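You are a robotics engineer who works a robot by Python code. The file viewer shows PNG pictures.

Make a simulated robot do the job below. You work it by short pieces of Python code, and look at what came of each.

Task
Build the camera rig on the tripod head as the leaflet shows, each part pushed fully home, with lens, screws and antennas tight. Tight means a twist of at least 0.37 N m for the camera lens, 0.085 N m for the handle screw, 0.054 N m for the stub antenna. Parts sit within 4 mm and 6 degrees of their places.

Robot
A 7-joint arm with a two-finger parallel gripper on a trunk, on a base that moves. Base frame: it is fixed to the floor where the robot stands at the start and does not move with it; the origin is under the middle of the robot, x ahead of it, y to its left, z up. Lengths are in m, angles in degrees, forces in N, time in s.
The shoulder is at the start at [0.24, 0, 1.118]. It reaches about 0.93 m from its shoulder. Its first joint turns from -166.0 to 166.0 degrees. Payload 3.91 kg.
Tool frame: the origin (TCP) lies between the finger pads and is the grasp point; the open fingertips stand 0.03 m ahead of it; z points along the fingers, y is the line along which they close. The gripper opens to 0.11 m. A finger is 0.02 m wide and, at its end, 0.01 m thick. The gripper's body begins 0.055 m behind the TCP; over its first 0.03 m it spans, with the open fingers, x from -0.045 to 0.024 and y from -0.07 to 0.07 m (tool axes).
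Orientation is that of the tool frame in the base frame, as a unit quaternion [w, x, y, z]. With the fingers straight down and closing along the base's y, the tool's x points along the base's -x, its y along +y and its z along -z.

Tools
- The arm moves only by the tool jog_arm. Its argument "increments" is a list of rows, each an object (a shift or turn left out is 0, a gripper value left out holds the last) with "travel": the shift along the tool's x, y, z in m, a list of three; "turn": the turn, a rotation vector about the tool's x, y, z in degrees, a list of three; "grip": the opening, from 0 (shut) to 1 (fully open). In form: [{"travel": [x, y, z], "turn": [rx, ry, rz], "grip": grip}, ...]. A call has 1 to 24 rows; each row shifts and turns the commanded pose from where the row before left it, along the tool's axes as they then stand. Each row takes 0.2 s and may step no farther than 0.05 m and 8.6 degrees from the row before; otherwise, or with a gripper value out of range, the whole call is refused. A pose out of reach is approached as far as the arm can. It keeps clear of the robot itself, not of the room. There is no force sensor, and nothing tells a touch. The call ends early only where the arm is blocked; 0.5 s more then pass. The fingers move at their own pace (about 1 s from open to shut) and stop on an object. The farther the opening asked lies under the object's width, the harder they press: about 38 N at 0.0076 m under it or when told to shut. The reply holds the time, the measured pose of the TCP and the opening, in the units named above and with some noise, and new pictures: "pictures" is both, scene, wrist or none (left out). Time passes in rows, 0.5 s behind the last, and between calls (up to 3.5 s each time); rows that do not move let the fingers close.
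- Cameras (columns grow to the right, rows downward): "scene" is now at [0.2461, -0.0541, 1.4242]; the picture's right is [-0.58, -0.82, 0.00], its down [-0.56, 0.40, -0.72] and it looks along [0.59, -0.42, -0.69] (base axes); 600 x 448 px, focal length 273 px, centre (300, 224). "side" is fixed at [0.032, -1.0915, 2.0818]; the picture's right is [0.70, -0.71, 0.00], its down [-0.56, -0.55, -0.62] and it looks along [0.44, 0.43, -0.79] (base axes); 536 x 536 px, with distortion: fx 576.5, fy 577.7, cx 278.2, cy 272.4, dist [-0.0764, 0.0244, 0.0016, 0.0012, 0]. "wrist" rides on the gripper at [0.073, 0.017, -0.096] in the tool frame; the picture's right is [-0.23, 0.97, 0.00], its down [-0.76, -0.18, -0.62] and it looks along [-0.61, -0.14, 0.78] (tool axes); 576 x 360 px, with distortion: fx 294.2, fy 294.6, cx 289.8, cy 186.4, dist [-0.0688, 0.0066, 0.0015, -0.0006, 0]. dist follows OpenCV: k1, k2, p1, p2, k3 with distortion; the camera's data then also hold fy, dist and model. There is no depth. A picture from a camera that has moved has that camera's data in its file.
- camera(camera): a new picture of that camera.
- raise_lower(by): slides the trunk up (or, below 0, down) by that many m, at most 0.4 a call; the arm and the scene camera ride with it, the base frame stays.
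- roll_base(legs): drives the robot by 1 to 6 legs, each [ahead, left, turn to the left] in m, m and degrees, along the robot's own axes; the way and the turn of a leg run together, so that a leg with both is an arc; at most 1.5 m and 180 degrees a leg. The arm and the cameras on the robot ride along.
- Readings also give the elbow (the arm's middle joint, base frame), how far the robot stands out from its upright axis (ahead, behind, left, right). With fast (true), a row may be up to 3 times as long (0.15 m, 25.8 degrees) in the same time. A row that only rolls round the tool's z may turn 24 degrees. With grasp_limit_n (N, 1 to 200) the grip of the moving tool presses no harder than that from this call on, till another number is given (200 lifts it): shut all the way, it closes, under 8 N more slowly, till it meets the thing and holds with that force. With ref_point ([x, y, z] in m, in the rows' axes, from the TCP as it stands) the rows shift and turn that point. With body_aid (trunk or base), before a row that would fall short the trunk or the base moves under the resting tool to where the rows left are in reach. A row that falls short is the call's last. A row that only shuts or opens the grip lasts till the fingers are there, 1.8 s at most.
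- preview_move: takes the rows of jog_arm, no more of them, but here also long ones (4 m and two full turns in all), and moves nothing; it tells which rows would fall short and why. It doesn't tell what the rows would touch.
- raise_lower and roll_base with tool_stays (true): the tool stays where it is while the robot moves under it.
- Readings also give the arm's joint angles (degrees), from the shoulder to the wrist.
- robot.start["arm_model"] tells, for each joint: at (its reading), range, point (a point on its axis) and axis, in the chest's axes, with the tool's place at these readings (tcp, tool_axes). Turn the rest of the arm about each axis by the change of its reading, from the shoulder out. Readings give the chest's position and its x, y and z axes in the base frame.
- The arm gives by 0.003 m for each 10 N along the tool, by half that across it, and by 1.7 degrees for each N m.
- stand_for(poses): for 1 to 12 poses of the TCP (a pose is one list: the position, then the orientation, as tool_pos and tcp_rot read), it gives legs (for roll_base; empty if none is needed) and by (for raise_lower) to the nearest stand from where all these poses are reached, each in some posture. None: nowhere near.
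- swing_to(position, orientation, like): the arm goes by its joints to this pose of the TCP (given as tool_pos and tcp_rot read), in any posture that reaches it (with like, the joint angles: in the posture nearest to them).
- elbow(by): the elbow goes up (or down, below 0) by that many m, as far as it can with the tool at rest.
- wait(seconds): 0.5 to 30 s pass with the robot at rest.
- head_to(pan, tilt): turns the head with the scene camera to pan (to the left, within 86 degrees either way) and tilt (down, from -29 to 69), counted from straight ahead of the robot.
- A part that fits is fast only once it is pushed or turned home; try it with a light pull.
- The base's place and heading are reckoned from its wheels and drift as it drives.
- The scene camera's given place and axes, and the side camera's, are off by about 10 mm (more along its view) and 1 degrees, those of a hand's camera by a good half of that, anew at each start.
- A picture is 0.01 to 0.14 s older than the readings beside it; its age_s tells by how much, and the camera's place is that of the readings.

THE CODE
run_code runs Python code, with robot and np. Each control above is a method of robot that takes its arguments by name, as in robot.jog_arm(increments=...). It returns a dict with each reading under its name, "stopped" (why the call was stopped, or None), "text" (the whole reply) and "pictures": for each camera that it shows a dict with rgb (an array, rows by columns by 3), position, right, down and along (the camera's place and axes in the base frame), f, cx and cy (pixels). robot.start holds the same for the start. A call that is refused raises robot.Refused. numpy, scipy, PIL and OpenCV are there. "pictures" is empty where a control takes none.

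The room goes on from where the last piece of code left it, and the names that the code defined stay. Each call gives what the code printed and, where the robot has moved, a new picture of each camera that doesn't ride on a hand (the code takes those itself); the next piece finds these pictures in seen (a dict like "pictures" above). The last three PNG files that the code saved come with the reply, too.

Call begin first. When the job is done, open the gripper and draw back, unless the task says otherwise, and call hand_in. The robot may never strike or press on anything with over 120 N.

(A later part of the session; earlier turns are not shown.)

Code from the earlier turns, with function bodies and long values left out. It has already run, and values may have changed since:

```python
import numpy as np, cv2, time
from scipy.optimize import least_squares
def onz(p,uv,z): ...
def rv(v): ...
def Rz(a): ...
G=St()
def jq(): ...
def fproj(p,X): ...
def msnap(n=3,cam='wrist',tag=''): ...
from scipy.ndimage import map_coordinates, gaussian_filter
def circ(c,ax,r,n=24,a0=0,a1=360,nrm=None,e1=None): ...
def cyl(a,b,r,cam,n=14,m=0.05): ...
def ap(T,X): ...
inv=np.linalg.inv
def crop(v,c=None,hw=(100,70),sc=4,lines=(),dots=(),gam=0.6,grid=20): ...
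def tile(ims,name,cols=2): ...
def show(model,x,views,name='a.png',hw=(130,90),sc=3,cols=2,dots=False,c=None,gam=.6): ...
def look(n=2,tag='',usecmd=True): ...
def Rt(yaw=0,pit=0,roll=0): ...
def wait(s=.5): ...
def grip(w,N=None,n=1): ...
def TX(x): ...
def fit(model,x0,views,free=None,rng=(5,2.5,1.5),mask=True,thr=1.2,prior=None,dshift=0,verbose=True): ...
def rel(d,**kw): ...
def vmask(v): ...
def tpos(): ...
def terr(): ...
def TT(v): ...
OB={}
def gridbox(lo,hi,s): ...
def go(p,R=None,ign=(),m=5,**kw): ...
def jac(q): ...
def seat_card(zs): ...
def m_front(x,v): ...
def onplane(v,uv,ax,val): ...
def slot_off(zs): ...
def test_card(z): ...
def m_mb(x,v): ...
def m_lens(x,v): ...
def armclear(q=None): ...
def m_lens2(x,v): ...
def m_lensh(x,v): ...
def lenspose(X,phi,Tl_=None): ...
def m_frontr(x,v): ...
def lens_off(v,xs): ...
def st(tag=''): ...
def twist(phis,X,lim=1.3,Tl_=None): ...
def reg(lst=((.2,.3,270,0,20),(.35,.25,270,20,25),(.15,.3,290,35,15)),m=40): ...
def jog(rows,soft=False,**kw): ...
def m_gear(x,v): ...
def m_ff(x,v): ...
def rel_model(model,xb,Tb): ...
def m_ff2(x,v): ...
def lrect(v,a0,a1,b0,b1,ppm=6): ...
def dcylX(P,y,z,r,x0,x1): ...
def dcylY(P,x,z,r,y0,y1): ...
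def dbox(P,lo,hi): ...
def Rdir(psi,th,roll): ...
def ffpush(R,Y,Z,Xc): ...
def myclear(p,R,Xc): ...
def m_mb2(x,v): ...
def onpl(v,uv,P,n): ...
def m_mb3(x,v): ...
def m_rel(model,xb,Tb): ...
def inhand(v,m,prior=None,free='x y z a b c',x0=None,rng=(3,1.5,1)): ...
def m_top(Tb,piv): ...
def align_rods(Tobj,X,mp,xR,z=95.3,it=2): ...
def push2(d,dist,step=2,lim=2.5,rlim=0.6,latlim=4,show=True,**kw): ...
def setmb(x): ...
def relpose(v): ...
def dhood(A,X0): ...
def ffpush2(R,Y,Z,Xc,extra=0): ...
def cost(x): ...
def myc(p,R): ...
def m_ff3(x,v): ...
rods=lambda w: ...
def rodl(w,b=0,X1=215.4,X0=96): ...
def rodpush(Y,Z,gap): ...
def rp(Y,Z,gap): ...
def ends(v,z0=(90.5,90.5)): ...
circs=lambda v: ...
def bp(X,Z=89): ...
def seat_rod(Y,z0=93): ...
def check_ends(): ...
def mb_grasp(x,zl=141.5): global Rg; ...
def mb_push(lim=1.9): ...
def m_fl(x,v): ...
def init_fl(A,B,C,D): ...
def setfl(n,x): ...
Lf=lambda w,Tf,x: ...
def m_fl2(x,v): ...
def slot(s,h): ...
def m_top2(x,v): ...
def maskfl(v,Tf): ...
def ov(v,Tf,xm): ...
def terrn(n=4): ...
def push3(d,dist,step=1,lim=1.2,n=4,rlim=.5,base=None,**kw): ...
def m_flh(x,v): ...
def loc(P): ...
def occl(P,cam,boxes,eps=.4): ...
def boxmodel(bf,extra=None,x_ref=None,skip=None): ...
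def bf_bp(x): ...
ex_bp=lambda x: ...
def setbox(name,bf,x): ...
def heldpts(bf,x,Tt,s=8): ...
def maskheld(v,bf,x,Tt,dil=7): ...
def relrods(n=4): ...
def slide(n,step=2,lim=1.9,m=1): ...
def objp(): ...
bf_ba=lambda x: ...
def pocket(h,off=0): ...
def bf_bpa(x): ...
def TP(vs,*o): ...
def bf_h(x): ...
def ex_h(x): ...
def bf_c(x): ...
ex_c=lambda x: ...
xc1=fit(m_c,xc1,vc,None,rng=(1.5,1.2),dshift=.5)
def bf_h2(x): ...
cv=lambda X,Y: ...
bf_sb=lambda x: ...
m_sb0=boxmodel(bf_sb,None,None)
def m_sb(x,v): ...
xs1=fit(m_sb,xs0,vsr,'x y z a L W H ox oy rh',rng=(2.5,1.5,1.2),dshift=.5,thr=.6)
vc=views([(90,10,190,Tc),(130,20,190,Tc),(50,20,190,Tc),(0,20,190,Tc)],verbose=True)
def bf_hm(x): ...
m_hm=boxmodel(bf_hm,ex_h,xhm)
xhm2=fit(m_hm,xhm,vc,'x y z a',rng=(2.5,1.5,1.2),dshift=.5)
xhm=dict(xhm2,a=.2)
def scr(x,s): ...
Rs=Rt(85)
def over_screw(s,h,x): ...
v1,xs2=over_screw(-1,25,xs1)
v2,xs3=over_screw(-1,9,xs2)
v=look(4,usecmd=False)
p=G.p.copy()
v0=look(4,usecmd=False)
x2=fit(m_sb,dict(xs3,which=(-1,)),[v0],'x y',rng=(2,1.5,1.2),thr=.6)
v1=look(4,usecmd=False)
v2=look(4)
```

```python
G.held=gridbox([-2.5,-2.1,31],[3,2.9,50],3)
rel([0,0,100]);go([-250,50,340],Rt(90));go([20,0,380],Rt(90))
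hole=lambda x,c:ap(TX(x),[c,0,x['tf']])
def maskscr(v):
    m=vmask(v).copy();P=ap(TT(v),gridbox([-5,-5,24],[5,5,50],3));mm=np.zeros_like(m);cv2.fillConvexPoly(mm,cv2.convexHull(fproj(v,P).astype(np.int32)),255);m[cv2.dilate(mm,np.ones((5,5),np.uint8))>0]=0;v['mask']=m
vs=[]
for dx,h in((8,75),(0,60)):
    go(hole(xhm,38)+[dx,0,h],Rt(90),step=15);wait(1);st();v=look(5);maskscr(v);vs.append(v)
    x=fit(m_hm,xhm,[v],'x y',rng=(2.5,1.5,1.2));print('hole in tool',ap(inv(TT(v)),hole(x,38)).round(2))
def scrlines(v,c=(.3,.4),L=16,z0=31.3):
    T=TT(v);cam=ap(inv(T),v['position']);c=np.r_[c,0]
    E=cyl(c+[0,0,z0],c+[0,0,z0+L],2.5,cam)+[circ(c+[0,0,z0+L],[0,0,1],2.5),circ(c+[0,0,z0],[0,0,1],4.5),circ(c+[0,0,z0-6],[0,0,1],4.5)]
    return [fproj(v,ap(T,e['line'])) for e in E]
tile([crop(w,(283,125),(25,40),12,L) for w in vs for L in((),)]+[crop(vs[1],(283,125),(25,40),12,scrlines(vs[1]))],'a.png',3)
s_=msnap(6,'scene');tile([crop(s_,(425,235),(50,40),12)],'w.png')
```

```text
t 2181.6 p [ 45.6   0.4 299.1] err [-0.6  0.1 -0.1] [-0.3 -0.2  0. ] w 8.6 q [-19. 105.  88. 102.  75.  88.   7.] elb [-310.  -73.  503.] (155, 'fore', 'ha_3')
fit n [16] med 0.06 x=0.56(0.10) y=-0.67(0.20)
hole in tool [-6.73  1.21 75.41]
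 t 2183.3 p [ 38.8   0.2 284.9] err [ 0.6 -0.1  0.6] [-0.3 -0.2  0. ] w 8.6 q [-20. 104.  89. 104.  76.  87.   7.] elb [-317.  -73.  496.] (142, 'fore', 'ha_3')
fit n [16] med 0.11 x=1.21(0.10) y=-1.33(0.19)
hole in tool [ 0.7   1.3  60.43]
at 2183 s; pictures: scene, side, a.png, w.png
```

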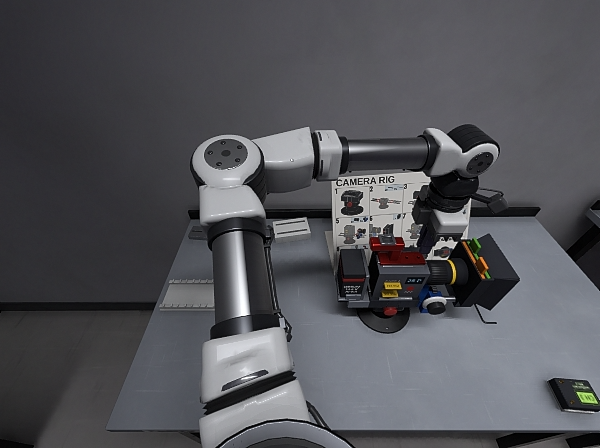

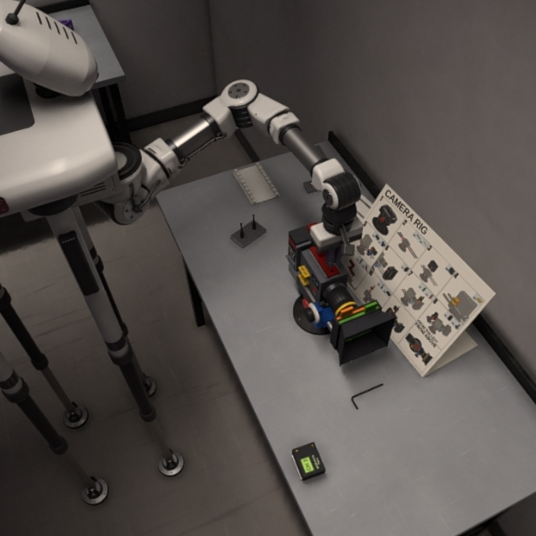

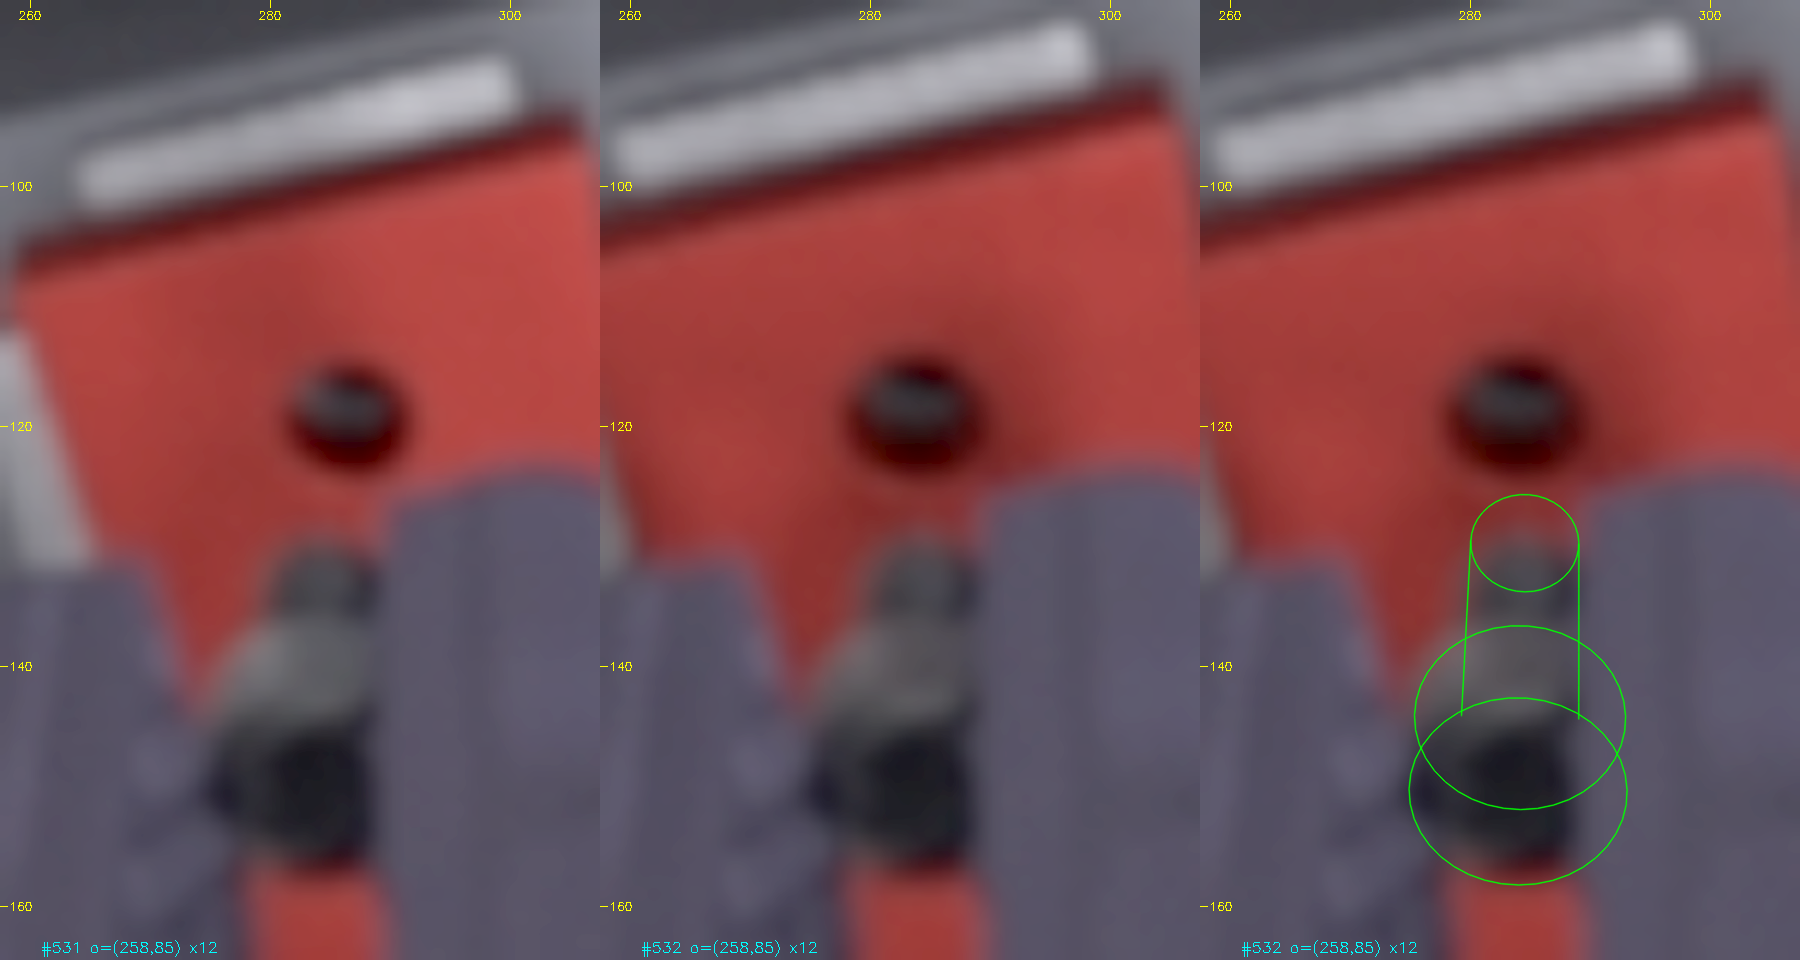

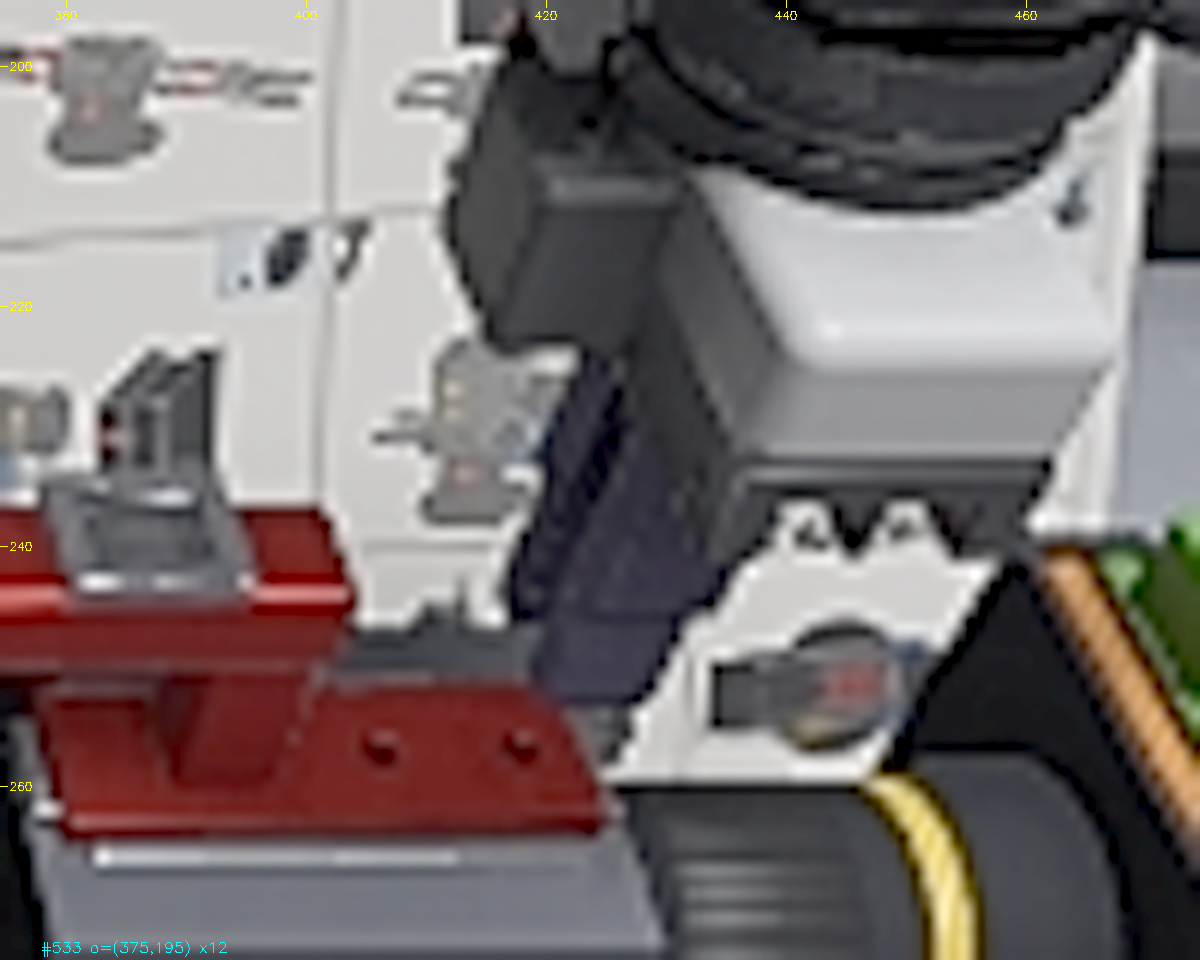

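```python
def holespot(v,P0,r=3.2):
    """centre of the dark hole near P0 on the plane z=P0[2]"""
    g=np.arange(-6,6.01,.2);X,Y=np.meshgrid(g,g);c=np.array(P0,float)
    for it in range(3):
        uv=fproj(v,c+np.c_[X.ravel(),Y.ravel(),0*X.ravel()])
        red=map_coordinates(v['rgb'][...,0].astype(float),[uv[:,1],uv[:,0]],order=1).reshape(X.shape);R_=np.hypot(X,Y)
        hi=np.median(red[(R_>4.3)&(R_<5.5)]);lo=np.median(red[R_<2.2]);w=np.clip((hi-red)/(hi-lo)*2-.5,0,1)*(R_<4.6)
        c=c+np.array([(w*X).sum(),(w*Y).sum(),0])/w.sum()
    return c,np.sqrt(w.sum()*.04/np.pi)
for v in vs:
    c_,r_=holespot(v,hole(xhm,38));print(c_.round(2),r_,ap(inv(TT(v)),c_).round(2))
for v in vc:
    print([holespot(v,hole(xhm,k))[0].round(1) for k in(38,12)])
cs=np.array([.4,.35])
def servo_hole(P0,h,n=2,R=None):
    for k in range(n):
        v=look(4);c_,r_=holespot(v,P0);t=ap(inv(TT(v)),c_);d=v['tR']@np.r_[t[:2]-cs,0];print('hole in tool',t.round(2),'r %.1f'%r_,'d',d.round(2))
        if k<n-1: p=G.p+d;p[2]=P0[2]+h;go(p,step=4,m=1);wait(1)
    return v,c_,d
v,cH,d=servo_hole(hole(xhm,38),53,3)
tile([crop(v,(283,125),(25,40),12)],'a.png',3)
```

```text
[ 38.31   1.16 224.21] 3.1492116161942447 [-6.98 -0.49 75.4 ]
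[ 38.85   0.09 224.21] 3.3356649787915296 [ 0.34  0.01 60.42]
[array([ 39.2,   0.6, 224.2]), array([ 13.5,   0.4, 224.2])]
[array([ 38.3,   1. , 224.2]), array([ 12.3,   0.8, 224.2])]
[array([ 38. ,   0.1, 224.2]), array([ 12.2,  -0.2, 224.2])]
[array([ 37.2,   0.1, 224.2]), array([ 11.3,  -0.2, 224.2])]
hole in tool [ 0.33  0.01 60.42] r 3.3 d [-0.07  0.34 -0.  ]
hole in tool [-0.68  0.91 53.72] r 3.6 d [-1.08 -0.56 -0.  ]
hole in tool [-0.01  0.6  54.18] r 3.8 d [-0.41 -0.25  0.  ]
at 2187 s; pictures: scene, side, a.png
```

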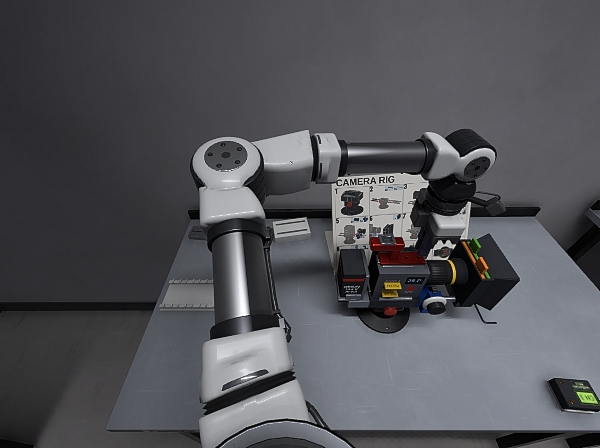

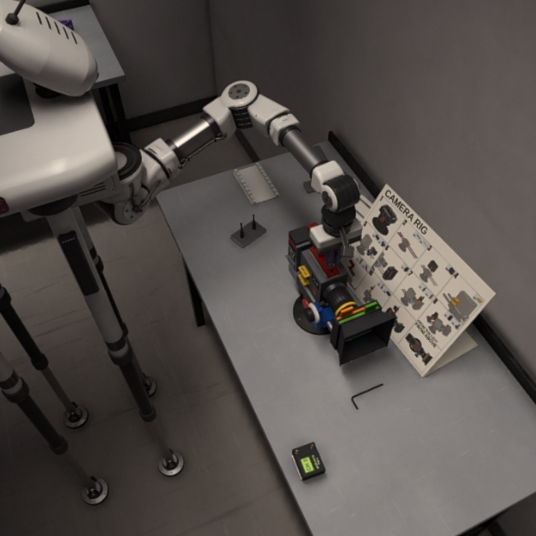

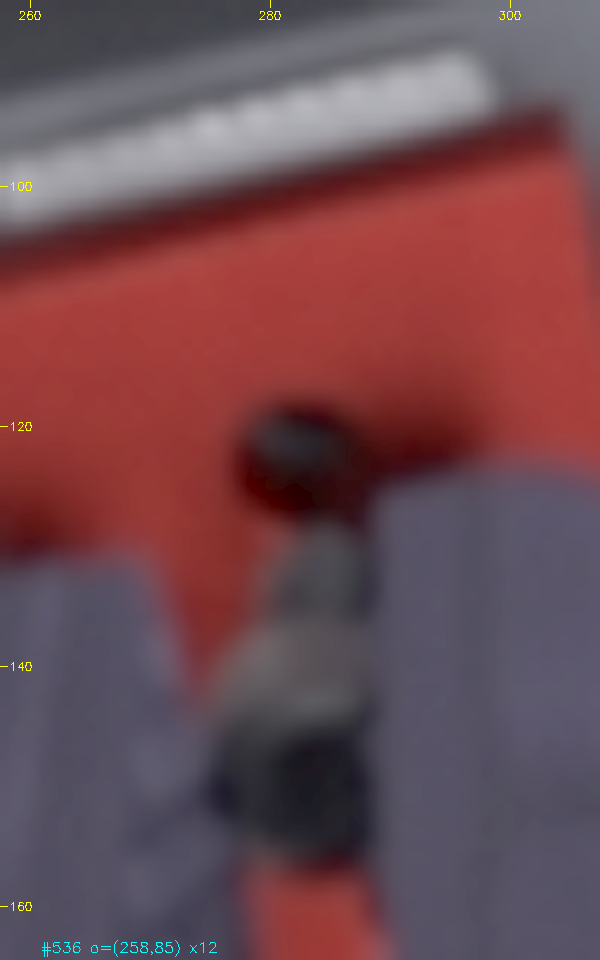

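```python
def bf_t(x):
    B=bf_c(x);o=np.array([x['hx'],x['hy'],0])
    xh=dict(xhm,tf=x['tf'],f1=x['f1'],Wf=x['Wf']);H=bf_h(xh)
    B+=[(H[0][0]+o,H[0][1]+o,('z-','x-y','x+y'),10)]+[(lo+o,hi+o,('x','y','z'),2) for lo,hi,_,_ in H[1:]]
    return B
ex_t=lambda x:[circ([c+x['hx'],x['hy'],x['tf']],[0,0,1],x['rr'],12) for c in x.get('holes',(38,12))]
xt0=dict(xc1,z=216.3,a=0.1,c=0,hx=0,hy=0,tf=7.8,f1=49.6,Wf=31.5,rr=3.15)
m_t=boxmodel(bf_t,ex_t,xt0)
xt1=fit(m_t,xt0,vc,'x y z a b c hx hy tf f1 Wf rr',rng=(2.5,1.5,1.2),dshift=.5);m_t.ref=xt1
hole=lambda x,c:ap(TX(x),[c+x['hx'],x['hy'],x['tf']])
for w in vs+[v]:
    maskscr(w);x=fit(m_t,xt1,[w],'x y',rng=(2,1.5,1.2));x2=fit(m_t,xt1,[w],'x y z',rng=(2,1.5,1.2),verbose=False);print(ap(inv(TT(w)),hole(x,38)).round(2),ap(inv(TT(w)),hole(x2,38)).round(2))
show(m_t,x,[v],hw=(130,90),sc=7,c=(285,110),dots=True)
```

```text
fit n [211, 181, 146, 187] med 0.25 x=0.65(0.36) y=0.24(0.44) z=215.67(0.38) a=-0.13(0.05) b=0.26(0.09) c=0.09(0.14) hx=-0.87(0.09) hy=0.19(0.06) tf=8.26(0.10) f1=49.96(0.09) Wf=31.35(0.14) rr=3.10(0.05)
 shifts [[-0.8, -0.4, 0.4], [-0.1, -0.5, -0.1], [0.1, 0.3, 0.2], [0.6, 0.7, -1.0]]
fit n [108] med 0.18 x=0.91(0.06) y=0.78(0.06)
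[-7.21 -0.2  75.85] [-6.94 -0.17 75.16]
fit n [112] med 0.18 x=1.56(0.05) y=0.15(0.05)
[ 0.21 -0.14 60.87] [-0.   -0.13 61.4 ]
fit n [105] med 0.23 x=0.06(0.05) y=0.56(0.06)
[ 1.09 -0.18 54.63] [ 0.92 -0.22 55.07]
at 2187 s; pictures: a.png
```

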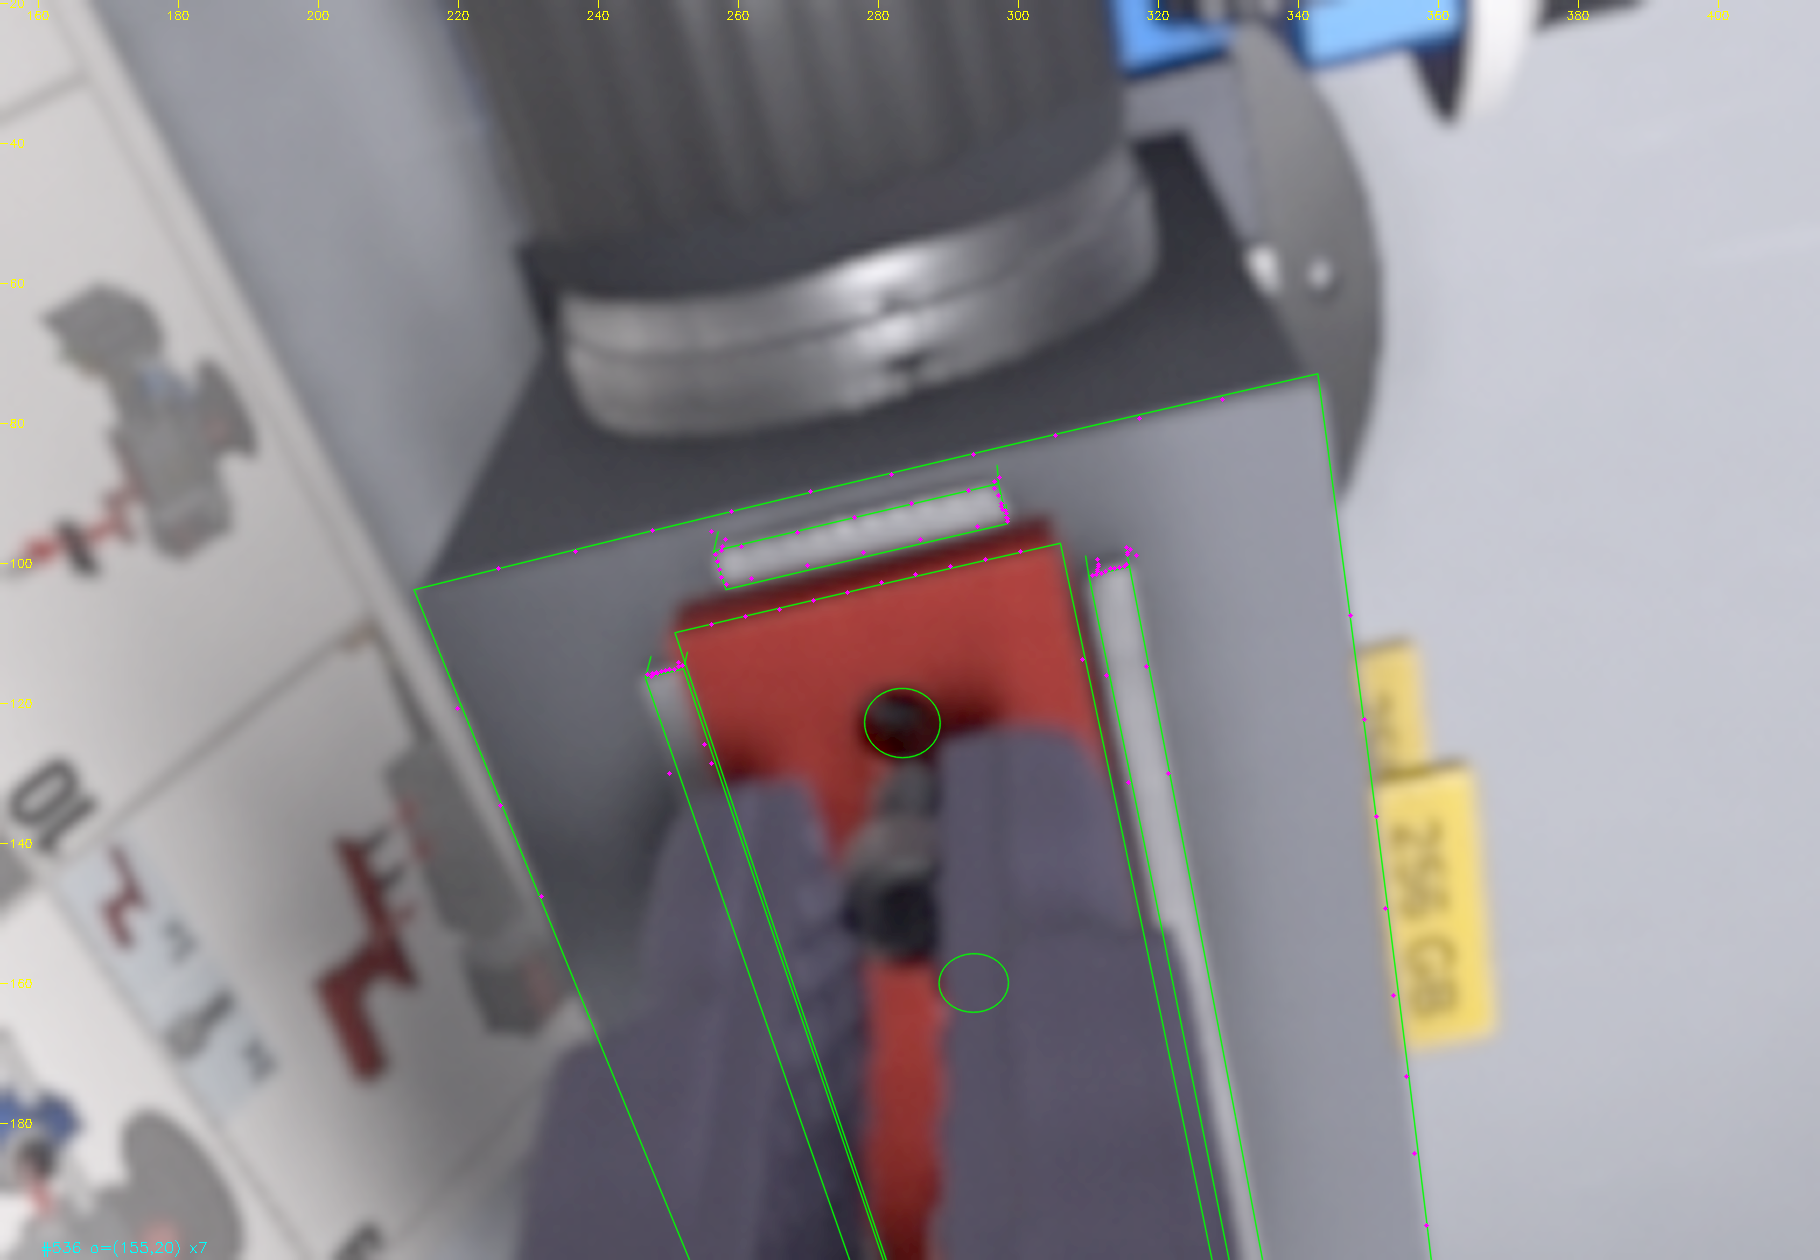

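```python
def holein(c,n=4,usecmd=True,verbose=True):
    v=look(n,usecmd=usecmd);maskscr(v);x=fit(m_t,xt1,[v],'x y z',rng=(2,1.5,1.2),verbose=False,prior={'z':(xt1['z'],.4)})
    t=ap(inv(TT(v)),hole(x,c))
    if verbose: print('hole in tool',t.round(2),'W',hole(x,c).round(1))
    return v,t
def servo_hole(c,h,n=3,tol=.25):
    for k in range(n):
        v,t=holein(c);d=v['tR']@np.r_[t[:2]-cs,t[2]-h]
        if np.linalg.norm(d[:2])<tol and abs(d[2])<1.2 or k==n-1: break
        go(G.p+d*[.85,.85,1],step=4,m=-9,ign='ha_0 body');wait(1)
    return v,t
v,t=servo_hole(38,47.5,5)
IGS='ha_0 body'
ok=push2([0,0,-1],14,step=1,lim=2.0,rlim=.4,ign=IGS,m=-9)
v2,t=holein(38,usecmd=False)
tile([crop(w,(283,130),(25,35),12) for w in(v,v2)],'a.png',3)
```

```text
hole in tool [ 1.03 -0.17 54.76] W [ 37.2   0.6 223.6]
hole in tool [-0.06  0.11 46.48] W [ 37.5   0.7 223.7]
hole in tool [ 1.04  0.17 47.24] W [ 37.6   0.7 222.7]
hole in tool [ 0.    1.04 46.98] W [ 38.4   0.4 223.6]
hole in tool [-0.16  0.1  48.3 ] W [ 37.5   0.1 223.4]
s 1.0 at [ 37.7   0.9 270.3] lag -0.4 lat [0.3 0.6 0. ] drot [ 0.  0. -0.] w 8.6
s 2.0 at [ 37.6   0.9 268.7] lag -1.1 lat [0.2 0.7 0. ] drot [ 0.1 -0.  -0. ] w 8.6
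s 3.0 at [ 37.7   0.6 268. ] lag -0.8 lat [0.3 0.3 0. ] drot [ 0. -0.  0.] w 8.6
s 4.0 at [ 37.    0.5 267.8] lag 0.0 lat [-0.4  0.2  0. ] drot [-0.  0. -0.] w 8.6
s 5.0 at [ 37.8   0.6 265.8] lag -0.9 lat [0.4 0.3 0. ] drot [0.1 0.  0.1] w 8.6
s 6.0 at [ 37.6   0.1 264.3] lag -1.4 lat [ 0.2 -0.1  0. ] drot [ 0.   0.1 -0. ] w 8.6
s 7.0 at [ 37.7   0.  264.3] lag -0.4 lat [ 0.3 -0.2  0. ] drot [ 0.1  0.1 -0. ] w 8.6
s 8.0 at [ 38.5   0.3 264.2] lag 0.5 lat [1.1 0.1 0. ] drot [0. 0. 0.] w 8.6
s 9.0 at [ 37.7   0.8 262.4] lag -0.4 lat [0.3 0.6 0. ] drot [ 0.1 -0.  -0.1] w 8.6
s 10.0 at [ 38.2   0.6 261.1] lag -0.6 lat [0.8 0.3 0. ] drot [ 0.1  0.  -0.1] w 8.6
s 11.0 at [ 37.9   0.6 260. ] lag -0.7 lat [0.5 0.4 0. ] drot [ 0.1  0.  -0. ] w 8.5
s 12.0 at [ 37.9   0.6 260. ] lag 0.2 lat [0.5 0.4 0. ] drot [ 0.1 -0.  -0. ] w 8.5
s 13.0 at [ 37.9   0.6 260. ] lag 1.2 lat [0.5 0.4 0. ] drot [ 0.1 -0.  -0. ] w 8.5
s 14.0 at [ 37.7   0.2 260. ] lag 2.2 lat [ 0.3 -0.   0. ] drot [ 0.3 -0.1 -0.1] w 8.5
hole in tool [-0.38  0.18 37.08] W [ 37.5  -0.  222.9]
at 2199 s; pictures: scene, side, a.png
```

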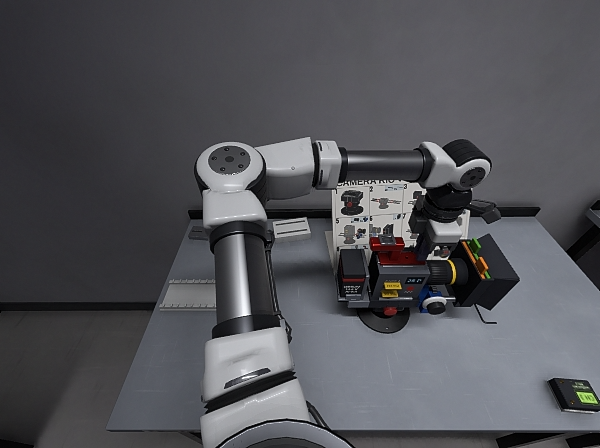

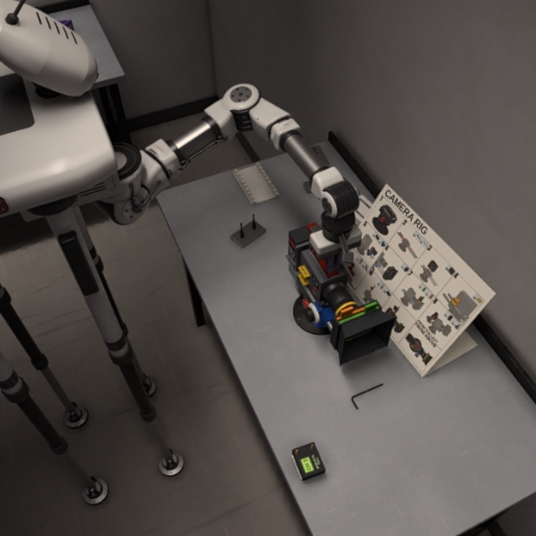

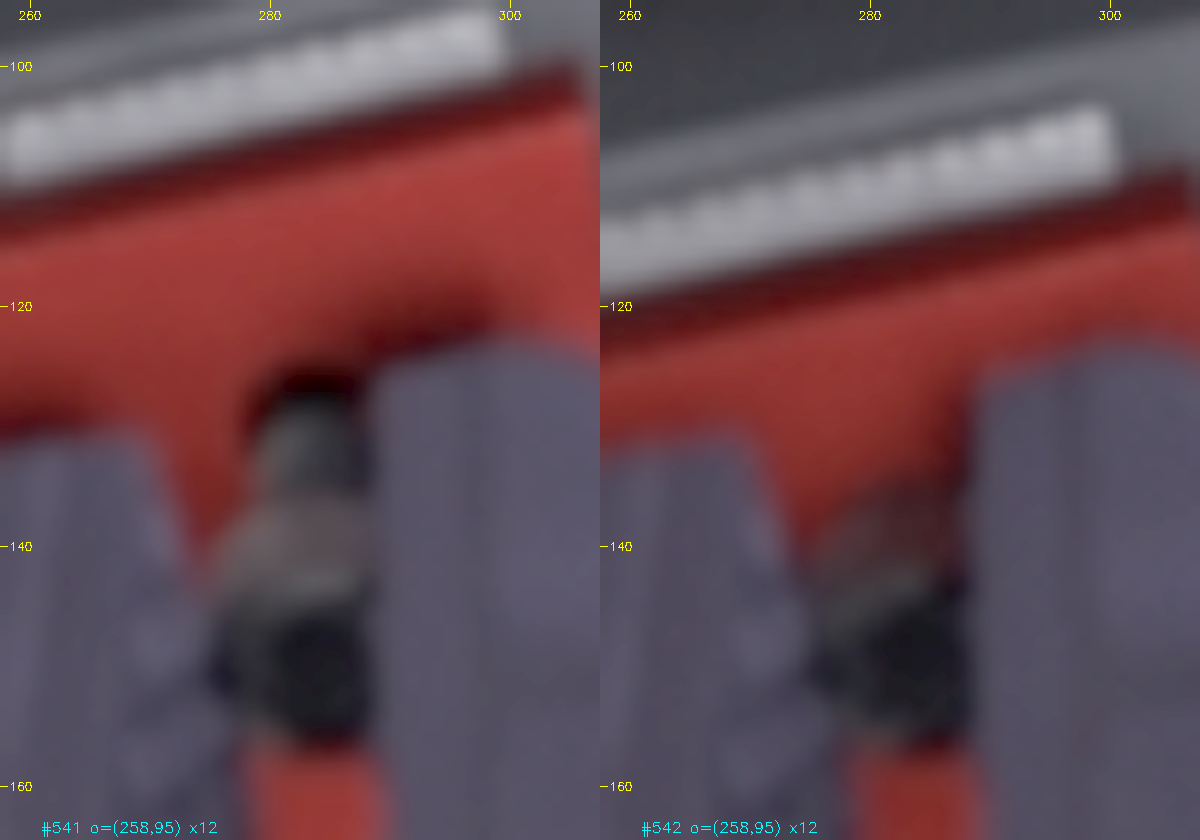

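```python
def yaw_of(R): return (np.degrees(np.arctan2(R[1,0],R[0,0]))+90)%360
def spin(deg,dz=0,c=None,astep=8,ign=None,m=-9):
    """turn about the vertical through tool point c by deg (negative = clockwise from above)"""
    c=np.r_[cs if c is None else c,35.];n=max(1,int(np.ceil(abs(deg)/64)))
    for i in range(n):
        A=G.p+G.R@c;Rn=Rz(deg/n)@G.R;go(A-Rn@c+[0,0,dz/n],Rn,astep=astep,free=False,ign=IGS if ign is None else ign,m=m)
rel([0,0,.8],free=False,ign=IGS,m=-9)
for i in range(4):
    spin(-30);wait();e,r=terr();v,t=holein(38,2,usecmd=False,verbose=False);print('yaw %.0f'%yaw_of(G.R),'at',(G.p+e).round(1),'e',e.round(1),'r',r.round(2),'hole',t.round(2),'w %.1f'%(G.last['gripper_width']*1e3),jq().round(0))
tile([crop(v,(283,130),(60,50),8)],'a.png',3)
```

```text
yaw 60 at [ 38.3   0.3 260. ] e [ 0.6 -0.1  1.4] r [-0.03 -0.18  0.03] hole [-0.3   0.74 36.51] w 8.5 [-20. 101.  90. 104.  80.  87.  36.]
yaw 30 at [ 38.5   0.3 259.7] e [ 0.6 -0.1  1.2] r [ 0.09  0.03 -0.03] hole [-0.21  1.13 36.67] w 8.5 [-20.  99.  89. 104.  81.  88.  65.]
yaw 0 at [ 38.1   0.4 259.8] e [-0.   0.1  1.2] r [ 0.14 -0.1   0.  ] hole [ 0.04  1.16 36.73] w 8.5 [-20.  98.  88. 105.  82.  90.  95.]
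yaw 330 at [ 38.6   0.3 259.5] e [0.3 0.2 1. ] r [-0.02  0.04 -0.06] hole [ 0.43  1.07 36.43] w 8.5 [-20.  97.  87. 104.  83.  91. 125.]
at 2206 s; pictures: scene, side, a.png
```

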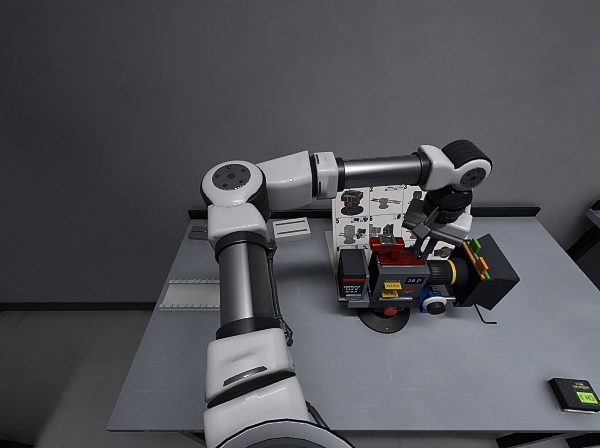

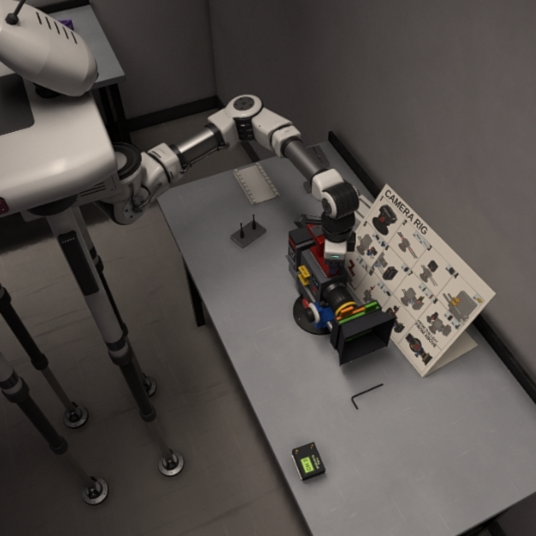

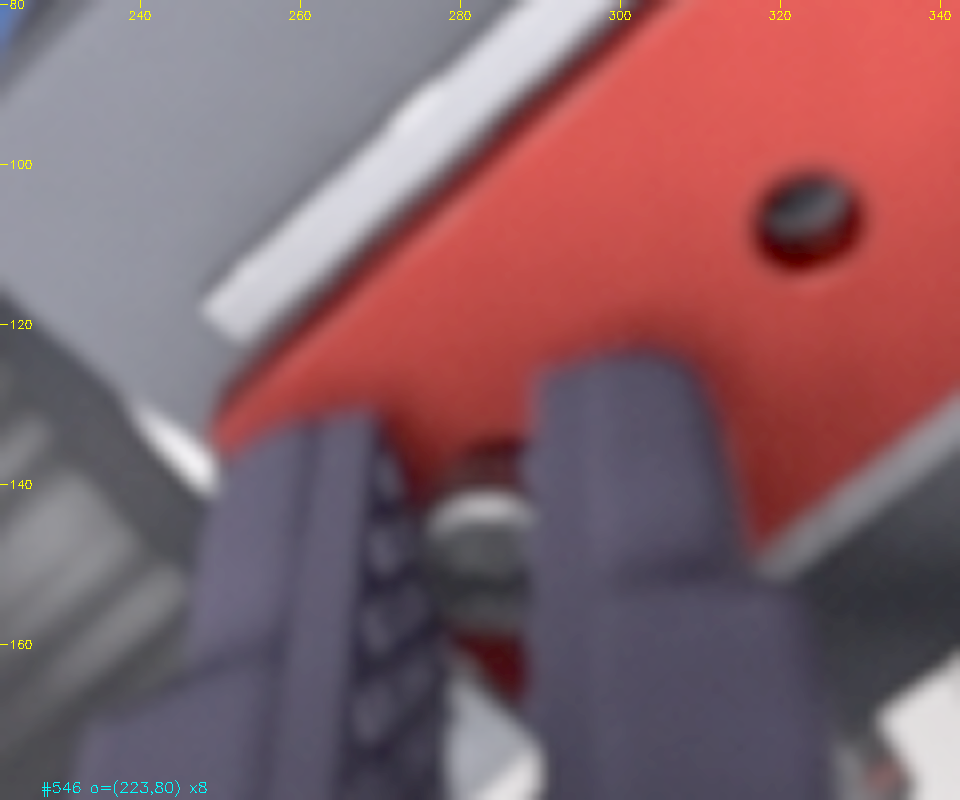

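```python
spin(-25);wait();st();pS=G.p.copy();zc=tpos()[0][2]
go([pS[0],pS[1],zc+2.2],free=False,step=2,ign=IGS,m=-9);wait();st();v,t=holein(38,2,usecmd=False)
go([pS[0],pS[1],zc-.3],free=False,step=2,ign=IGS,m=-9);wait();st();v,t=holein(38,2,usecmd=False)
print(G.last.keys());print(G.last['text'])
```

```text
t 2207.5 p [ 38.9   0.1 259.3] err [0.6 0.3 0.7] [ 0.1 -0.1 -0.2] w 8.5 q [-20.  96.  87. 104.  83.  92. 150.] elb [-318.  -64.  448.] (111, 'fore', 'ha_3')
 t 2208.6 p [ 38.8   0.1 259.3] err [ 0.5  0.2 -1.9] [-0.1 -0.2 -0.2] w 8.5 q [-20.  96.  86. 105.  83.  92. 150.] elb [-319.  -64.  448.] (111, 'fore', 'ha_3')
hole in tool [ 0.68  0.79 35.88] W [ 37.6   0.3 223.1]
 t 2209.7 p [ 38.8  -0.  259.3] err [0.5 0.1 0.6] [ 0.  -0.3 -0.2] w 8.5 q [-20.  96.  86. 105.  83.  92. 150.] elb [-319.  -65.  448.] (111, 'fore', 'ha_3')
hole in tool [ 0.53  0.79 36.13] W [ 37.5   0.1 223.6]
dict_keys(['stopped', 'text', 't', 'tool_pos', 'tcp_rot', 'gripper_width', 'joint angles', 'elbow', 'trunk travel left (down, up)', 'robot x, y, heading', 'stands out', 'chest position', 'chest axes', 'head pan, tilt', 'pictures'])
t: 2209.7
tool_pos: [0.731, -0.6233, 1.0123]
tcp_rot: [0.001, 0.639, 0.769, -0.002]
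gripper_width: 0.0085
joint angles: [-19.9, 95.9, 86.5, 104.6, 83.4, 91.6, 150.0]
elbow: [0.8177, -0.2692, 1.2034]
trunk travel left (down, up): [-0.678, 0.005]
robot x, y, heading: [0.2449, -0.1123, -24.4]
stands out: [0.714, 0.34, 0.34, 0.34]
chest position: [0.3741, -0.166, 1.1613]
chest axes: [[0.9105, -0.4134, 0.0002], [0.4134, 0.9105, -0.0001], [-0.0001, 0.0002, 1.0]]
head pan, tilt: [0.0, 45.0]
at 2210 s; pictures: scene, side
```

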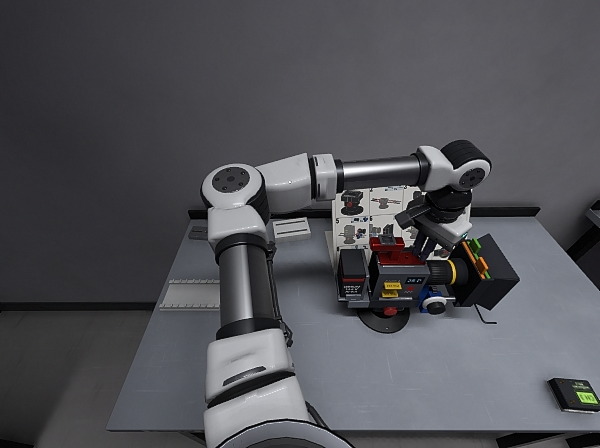

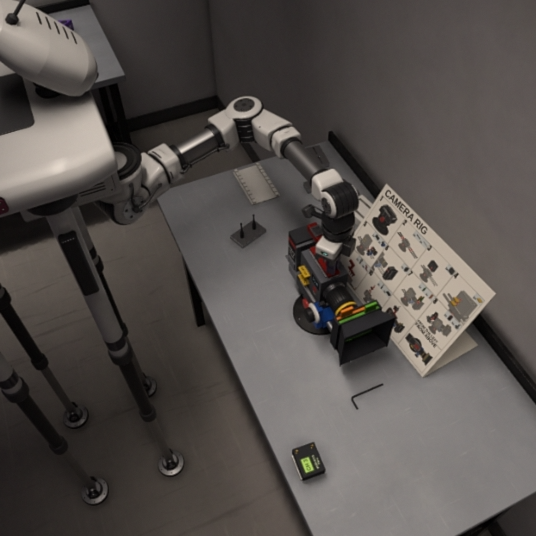

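```python
G.held=None
cs0=np.array([0,.4])
def goaxis(A,z,yaw,astep=8,free=False,ign=None,m=-9,step=6):
    """TCP at height z, finger centre on the vertical through A, by yaw steps along the numeric way from G.yaw"""
    y0=G.yaw;z0=G.p[2];n=max(1,int(np.ceil(abs(yaw-y0)/64)))
    for i in range(1,n+1):
        R=Rt(y0+(yaw-y0)*i/n);p=np.r_[A[:2],z0+(z-z0)*i/n]-R@np.r_[cs0,0]
        go(p,R,astep=astep,free=free,ign=IGS if ign is None else ign,m=m,step=step)
    G.yaw=yaw
def info(tag=''):
    e,r=terr();print(tag,'yaw %.0f'%G.yaw,'at',(G.p+e).round(1),'e',e.round(1),'r',r.round(2),'w %.1f'%(G.last['gripper_width']*1e3),'q7 %.1f'%jq()[6]);return G.p+e,e,r
G.yaw=-55;A1=np.array([38.2,.2])
grip(16);wait();info('open')
goaxis(A1,259.3,225,ign='ha_0 body',m=5);wait();info('back');v0=look(3)
grip(0,N=12,n=6);wait();info('shut')
for y in(155,85,15,-55):
    goaxis(A1,G.p[2]-.3,y);wait();info()
v1,t=holein(38,3,usecmd=False)
tile([crop(w,(283,130),(55,50),8) for w in(v0,v1)],'a.png',3)
```

```text
open yaw -55 at [ 38.9  -0.1 259. ] e [0.5 0.1 0.4] r [ 0.09  0.23 -0.12] w 16.2 q7 149.9
back yaw 225 at [ 37.5  -0.6 258.2] e [-0.4 -0.5 -1.1] r [-0.17  0.09 -0.01] w 16.2 q7 -127.3
shut yaw 225 at [ 37.7   0.1 258. ] e [-0.2  0.2 -1.3] r [-0.14  0.05  0.02] w 8.7 q7 -127.3
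 yaw 155 at [ 38.1   1.  257.8] e [ 0.2  0.6 -1.2] r [ 0.08 -0.16  0.05] w 8.7 q7 -58.9
 yaw 85 at [ 38.    0.6 257.5] e [-0.2  0.  -1.2] r [ 0.1  -0.24 -0.2 ] w 8.7 q7 10.5
 yaw 15 at [ 38.6   1.2 257.6] e [-0.   0.9 -0.8] r [-0.02  0.06 -0.38] w 8.7 q7 80.3
 yaw -55 at [ 38.5   0.8 257.4] e [ 0.1  0.9 -0.7] r [-0.16  0.19  0.03] w 8.6 q7 149.6
hole in tool [ 0.53  0.86 33.83] W [ 37.5   1.1 223.6]
at 2236 s; pictures: scene, side, a.png
```

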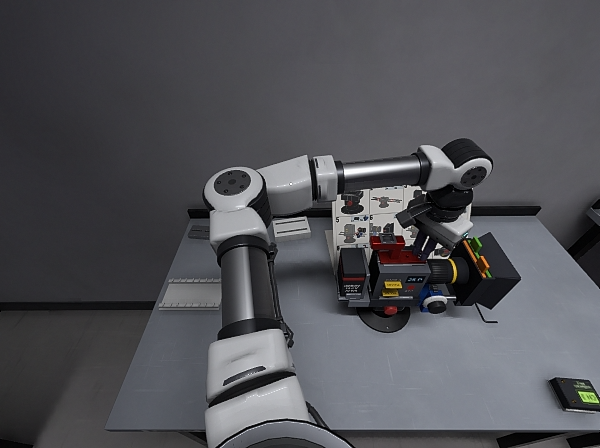

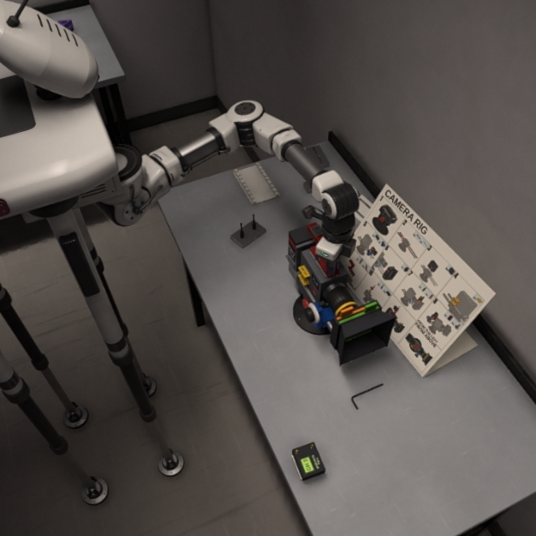

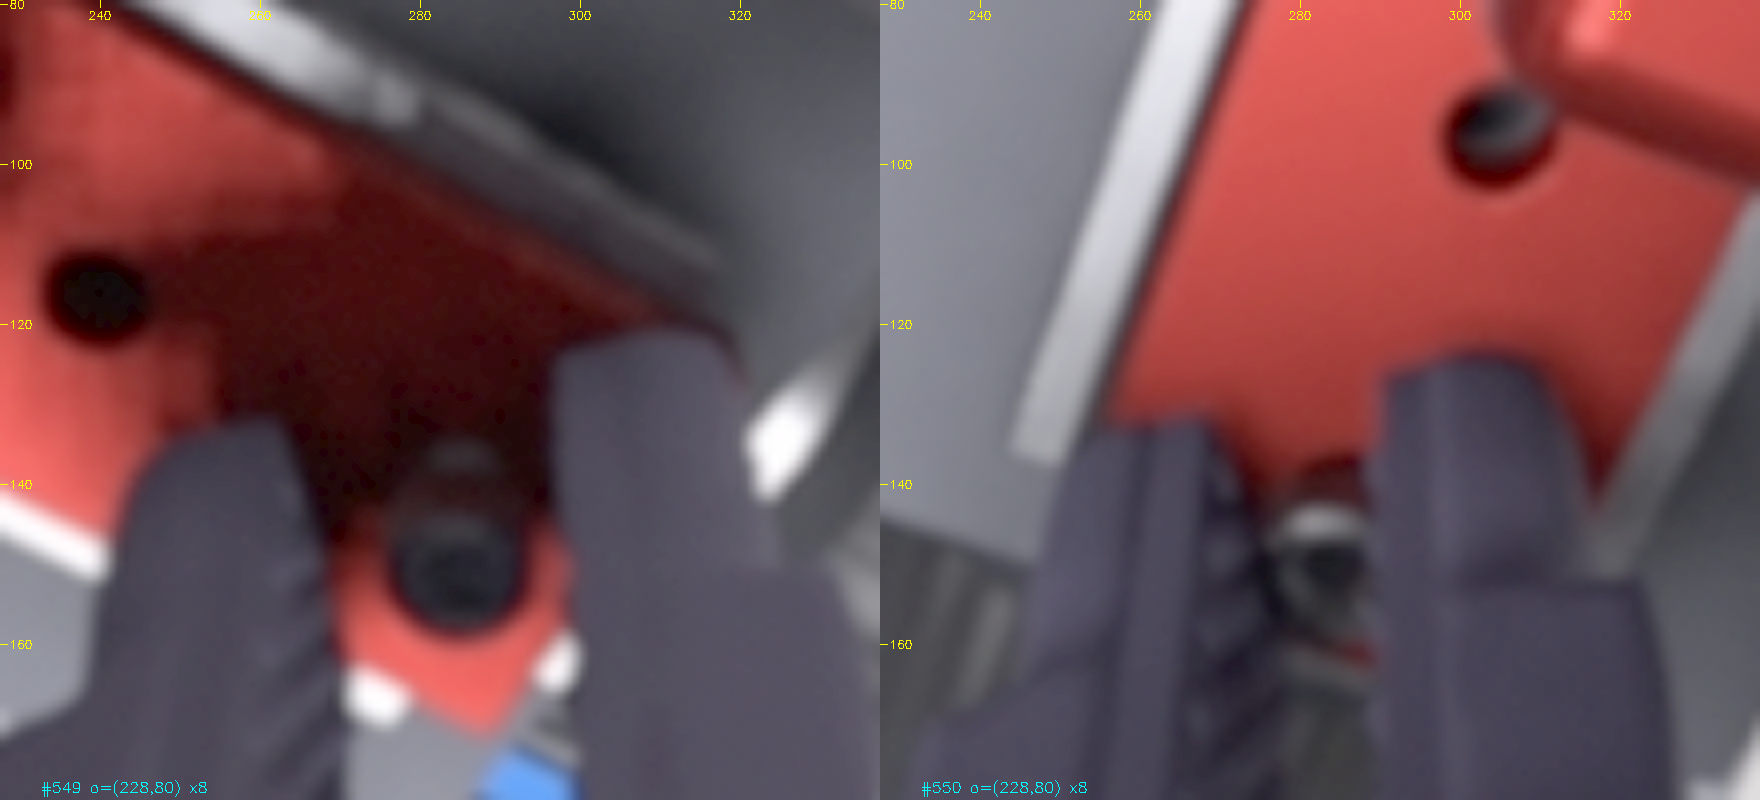

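```python
def raypts(v,uv):
    out=[]
    for u in uv:
        d=onz(v,u,v['position'][2]-100)-v['position'];
        if d@v['along']<0: d=-d
        d/=np.linalg.norm(d);best=900
        for n,(Ti,lo,hi) in OB.items():
            o=ap(Ti,v['position']);dd=Ti[:3,:3]@d;dd=np.where(abs(dd)<1e-9,1e-9,dd);t1=(lo-o)/dd;t2=(hi-o)/dd;tn=np.minimum(t1,t2).max();tf=np.maximum(t1,t2).min()
            if tf>tn>30: best=min(best,tn)
        out.append(v['position']+d*best)
    return np.array(out)
def relmotion(a,b):
    """tool motion from a to b: translation at the TCP (mm) and rotation (deg), W axes"""
    ga=cv2.cvtColor(a['rgb'],cv2.COLOR_RGB2GRAY);gb=cv2.cvtColor(b['rgb'],cv2.COLOR_RGB2GRAY)
    m=np.full(ga.shape,255,np.uint8);m[185:]=0;m[95:,205:365]=0;m[:10]=0;m[:,:10]=0;m[:,-10:]=0
    pts=cv2.goodFeaturesToTrack(ga,150,0.01,9,mask=m,blockSize=7)[:,0]
    kw=dict(winSize=(19,19),maxLevel=1,criteria=(3,50,.001))
    q,s,e=cv2.calcOpticalFlowPyrLK(ga,gb,pts,None,**kw);ok=s.ravel()>0;pts,q=pts[ok],q[ok]
    X=raypts(a,pts);u0=fproj(a,X);tp=a['tp']
    def res(x): return ((fproj(a,(X-tp-x[:3])@rv(x[3:])+tp)-u0)-(q-pts)).ravel()
    r=least_squares(res,np.zeros(6),loss='cauchy',f_scale=.08)
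    sd=np.sqrt(np.diag(np.linalg.inv(r.jac.T@r.jac)))*np.median(abs(r.fun))*1.5
    return r.x,sd,len(pts)
def springback(wopen=16):
    a=look(5,usecmd=False);r0=terr()[1];grip(wopen);wait(1);b=look(5,usecmd=False);r1=terr()[1]
    x,sd,n=relmotion(a,b);print('   spring-back: d',x[:3].round(2),'rot',x[3:].round(3),'+-%.3f n %d'%(sd[5],n),'reading %.2f'%(r1-r0)[2],'=> torque %.3f Nm'%(-x[5]/1.7));return -x[5]/1.7
springback()
def stroke(A,z,y0,y1,N,pitch=.8,wopen=16,m=5):
    goaxis(A,z,y0,m=m);grip(0,N=N,n=5);p0,_,_=info('shut')
    goaxis(A,z+pitch*(y1-y0)/360,y1);wait();p1,_,_=info('turned');print('   advance %.2f'%(p0-p1)[2]);return springback(wopen)
A1=np.array([38.2,.5])
for z in(258.4,257.8): stroke(A1,z,225,-55,12)
```

```text
spring-back: d [-0.91  0.02  1.15] rot [ 0.    -0.007  0.016] +-0.013 n 103 reading 0.04 => torque -0.009 Nm
shut yaw 225 at [ 37.1   0.7 258.1] e [-0.9  0.5 -0.3] r [ 0.05 -0.2  -0.24] w 9.1 q7 -127.4
turned yaw -55 at [ 37.5   0.5 257.1] e [-1.   0.3 -0.6] r [-0.18 -0.29 -0.42] w 8.8 q7 150.1
   advance 0.95
   spring-back: d [-0.39  0.23  1.13] rot [0.006 0.009 0.502] +-0.005 n 110 reading 0.43 => torque -0.295 Nm
shut yaw 225 at [ 36.6   1.5 258.6] e [-1.3  1.3  0.8] r [ 0.01 -0.12  0.05] w 8.8 q7 -127.3
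turned yaw -55 at [ 38.6   0.3 257.8] e [0.2 0.1 0.6] r [-0.16  0.23 -0.2 ] w 8.7 q7 149.7
   advance 0.81
   spring-back: d [ 1.06 -0.06  0.85] rot [ 0.006  0.021 -0.026] +-0.007 n 104 reading -0.10 => torque 0.015 Nm
at 2282 s; pictures: scene, side
```

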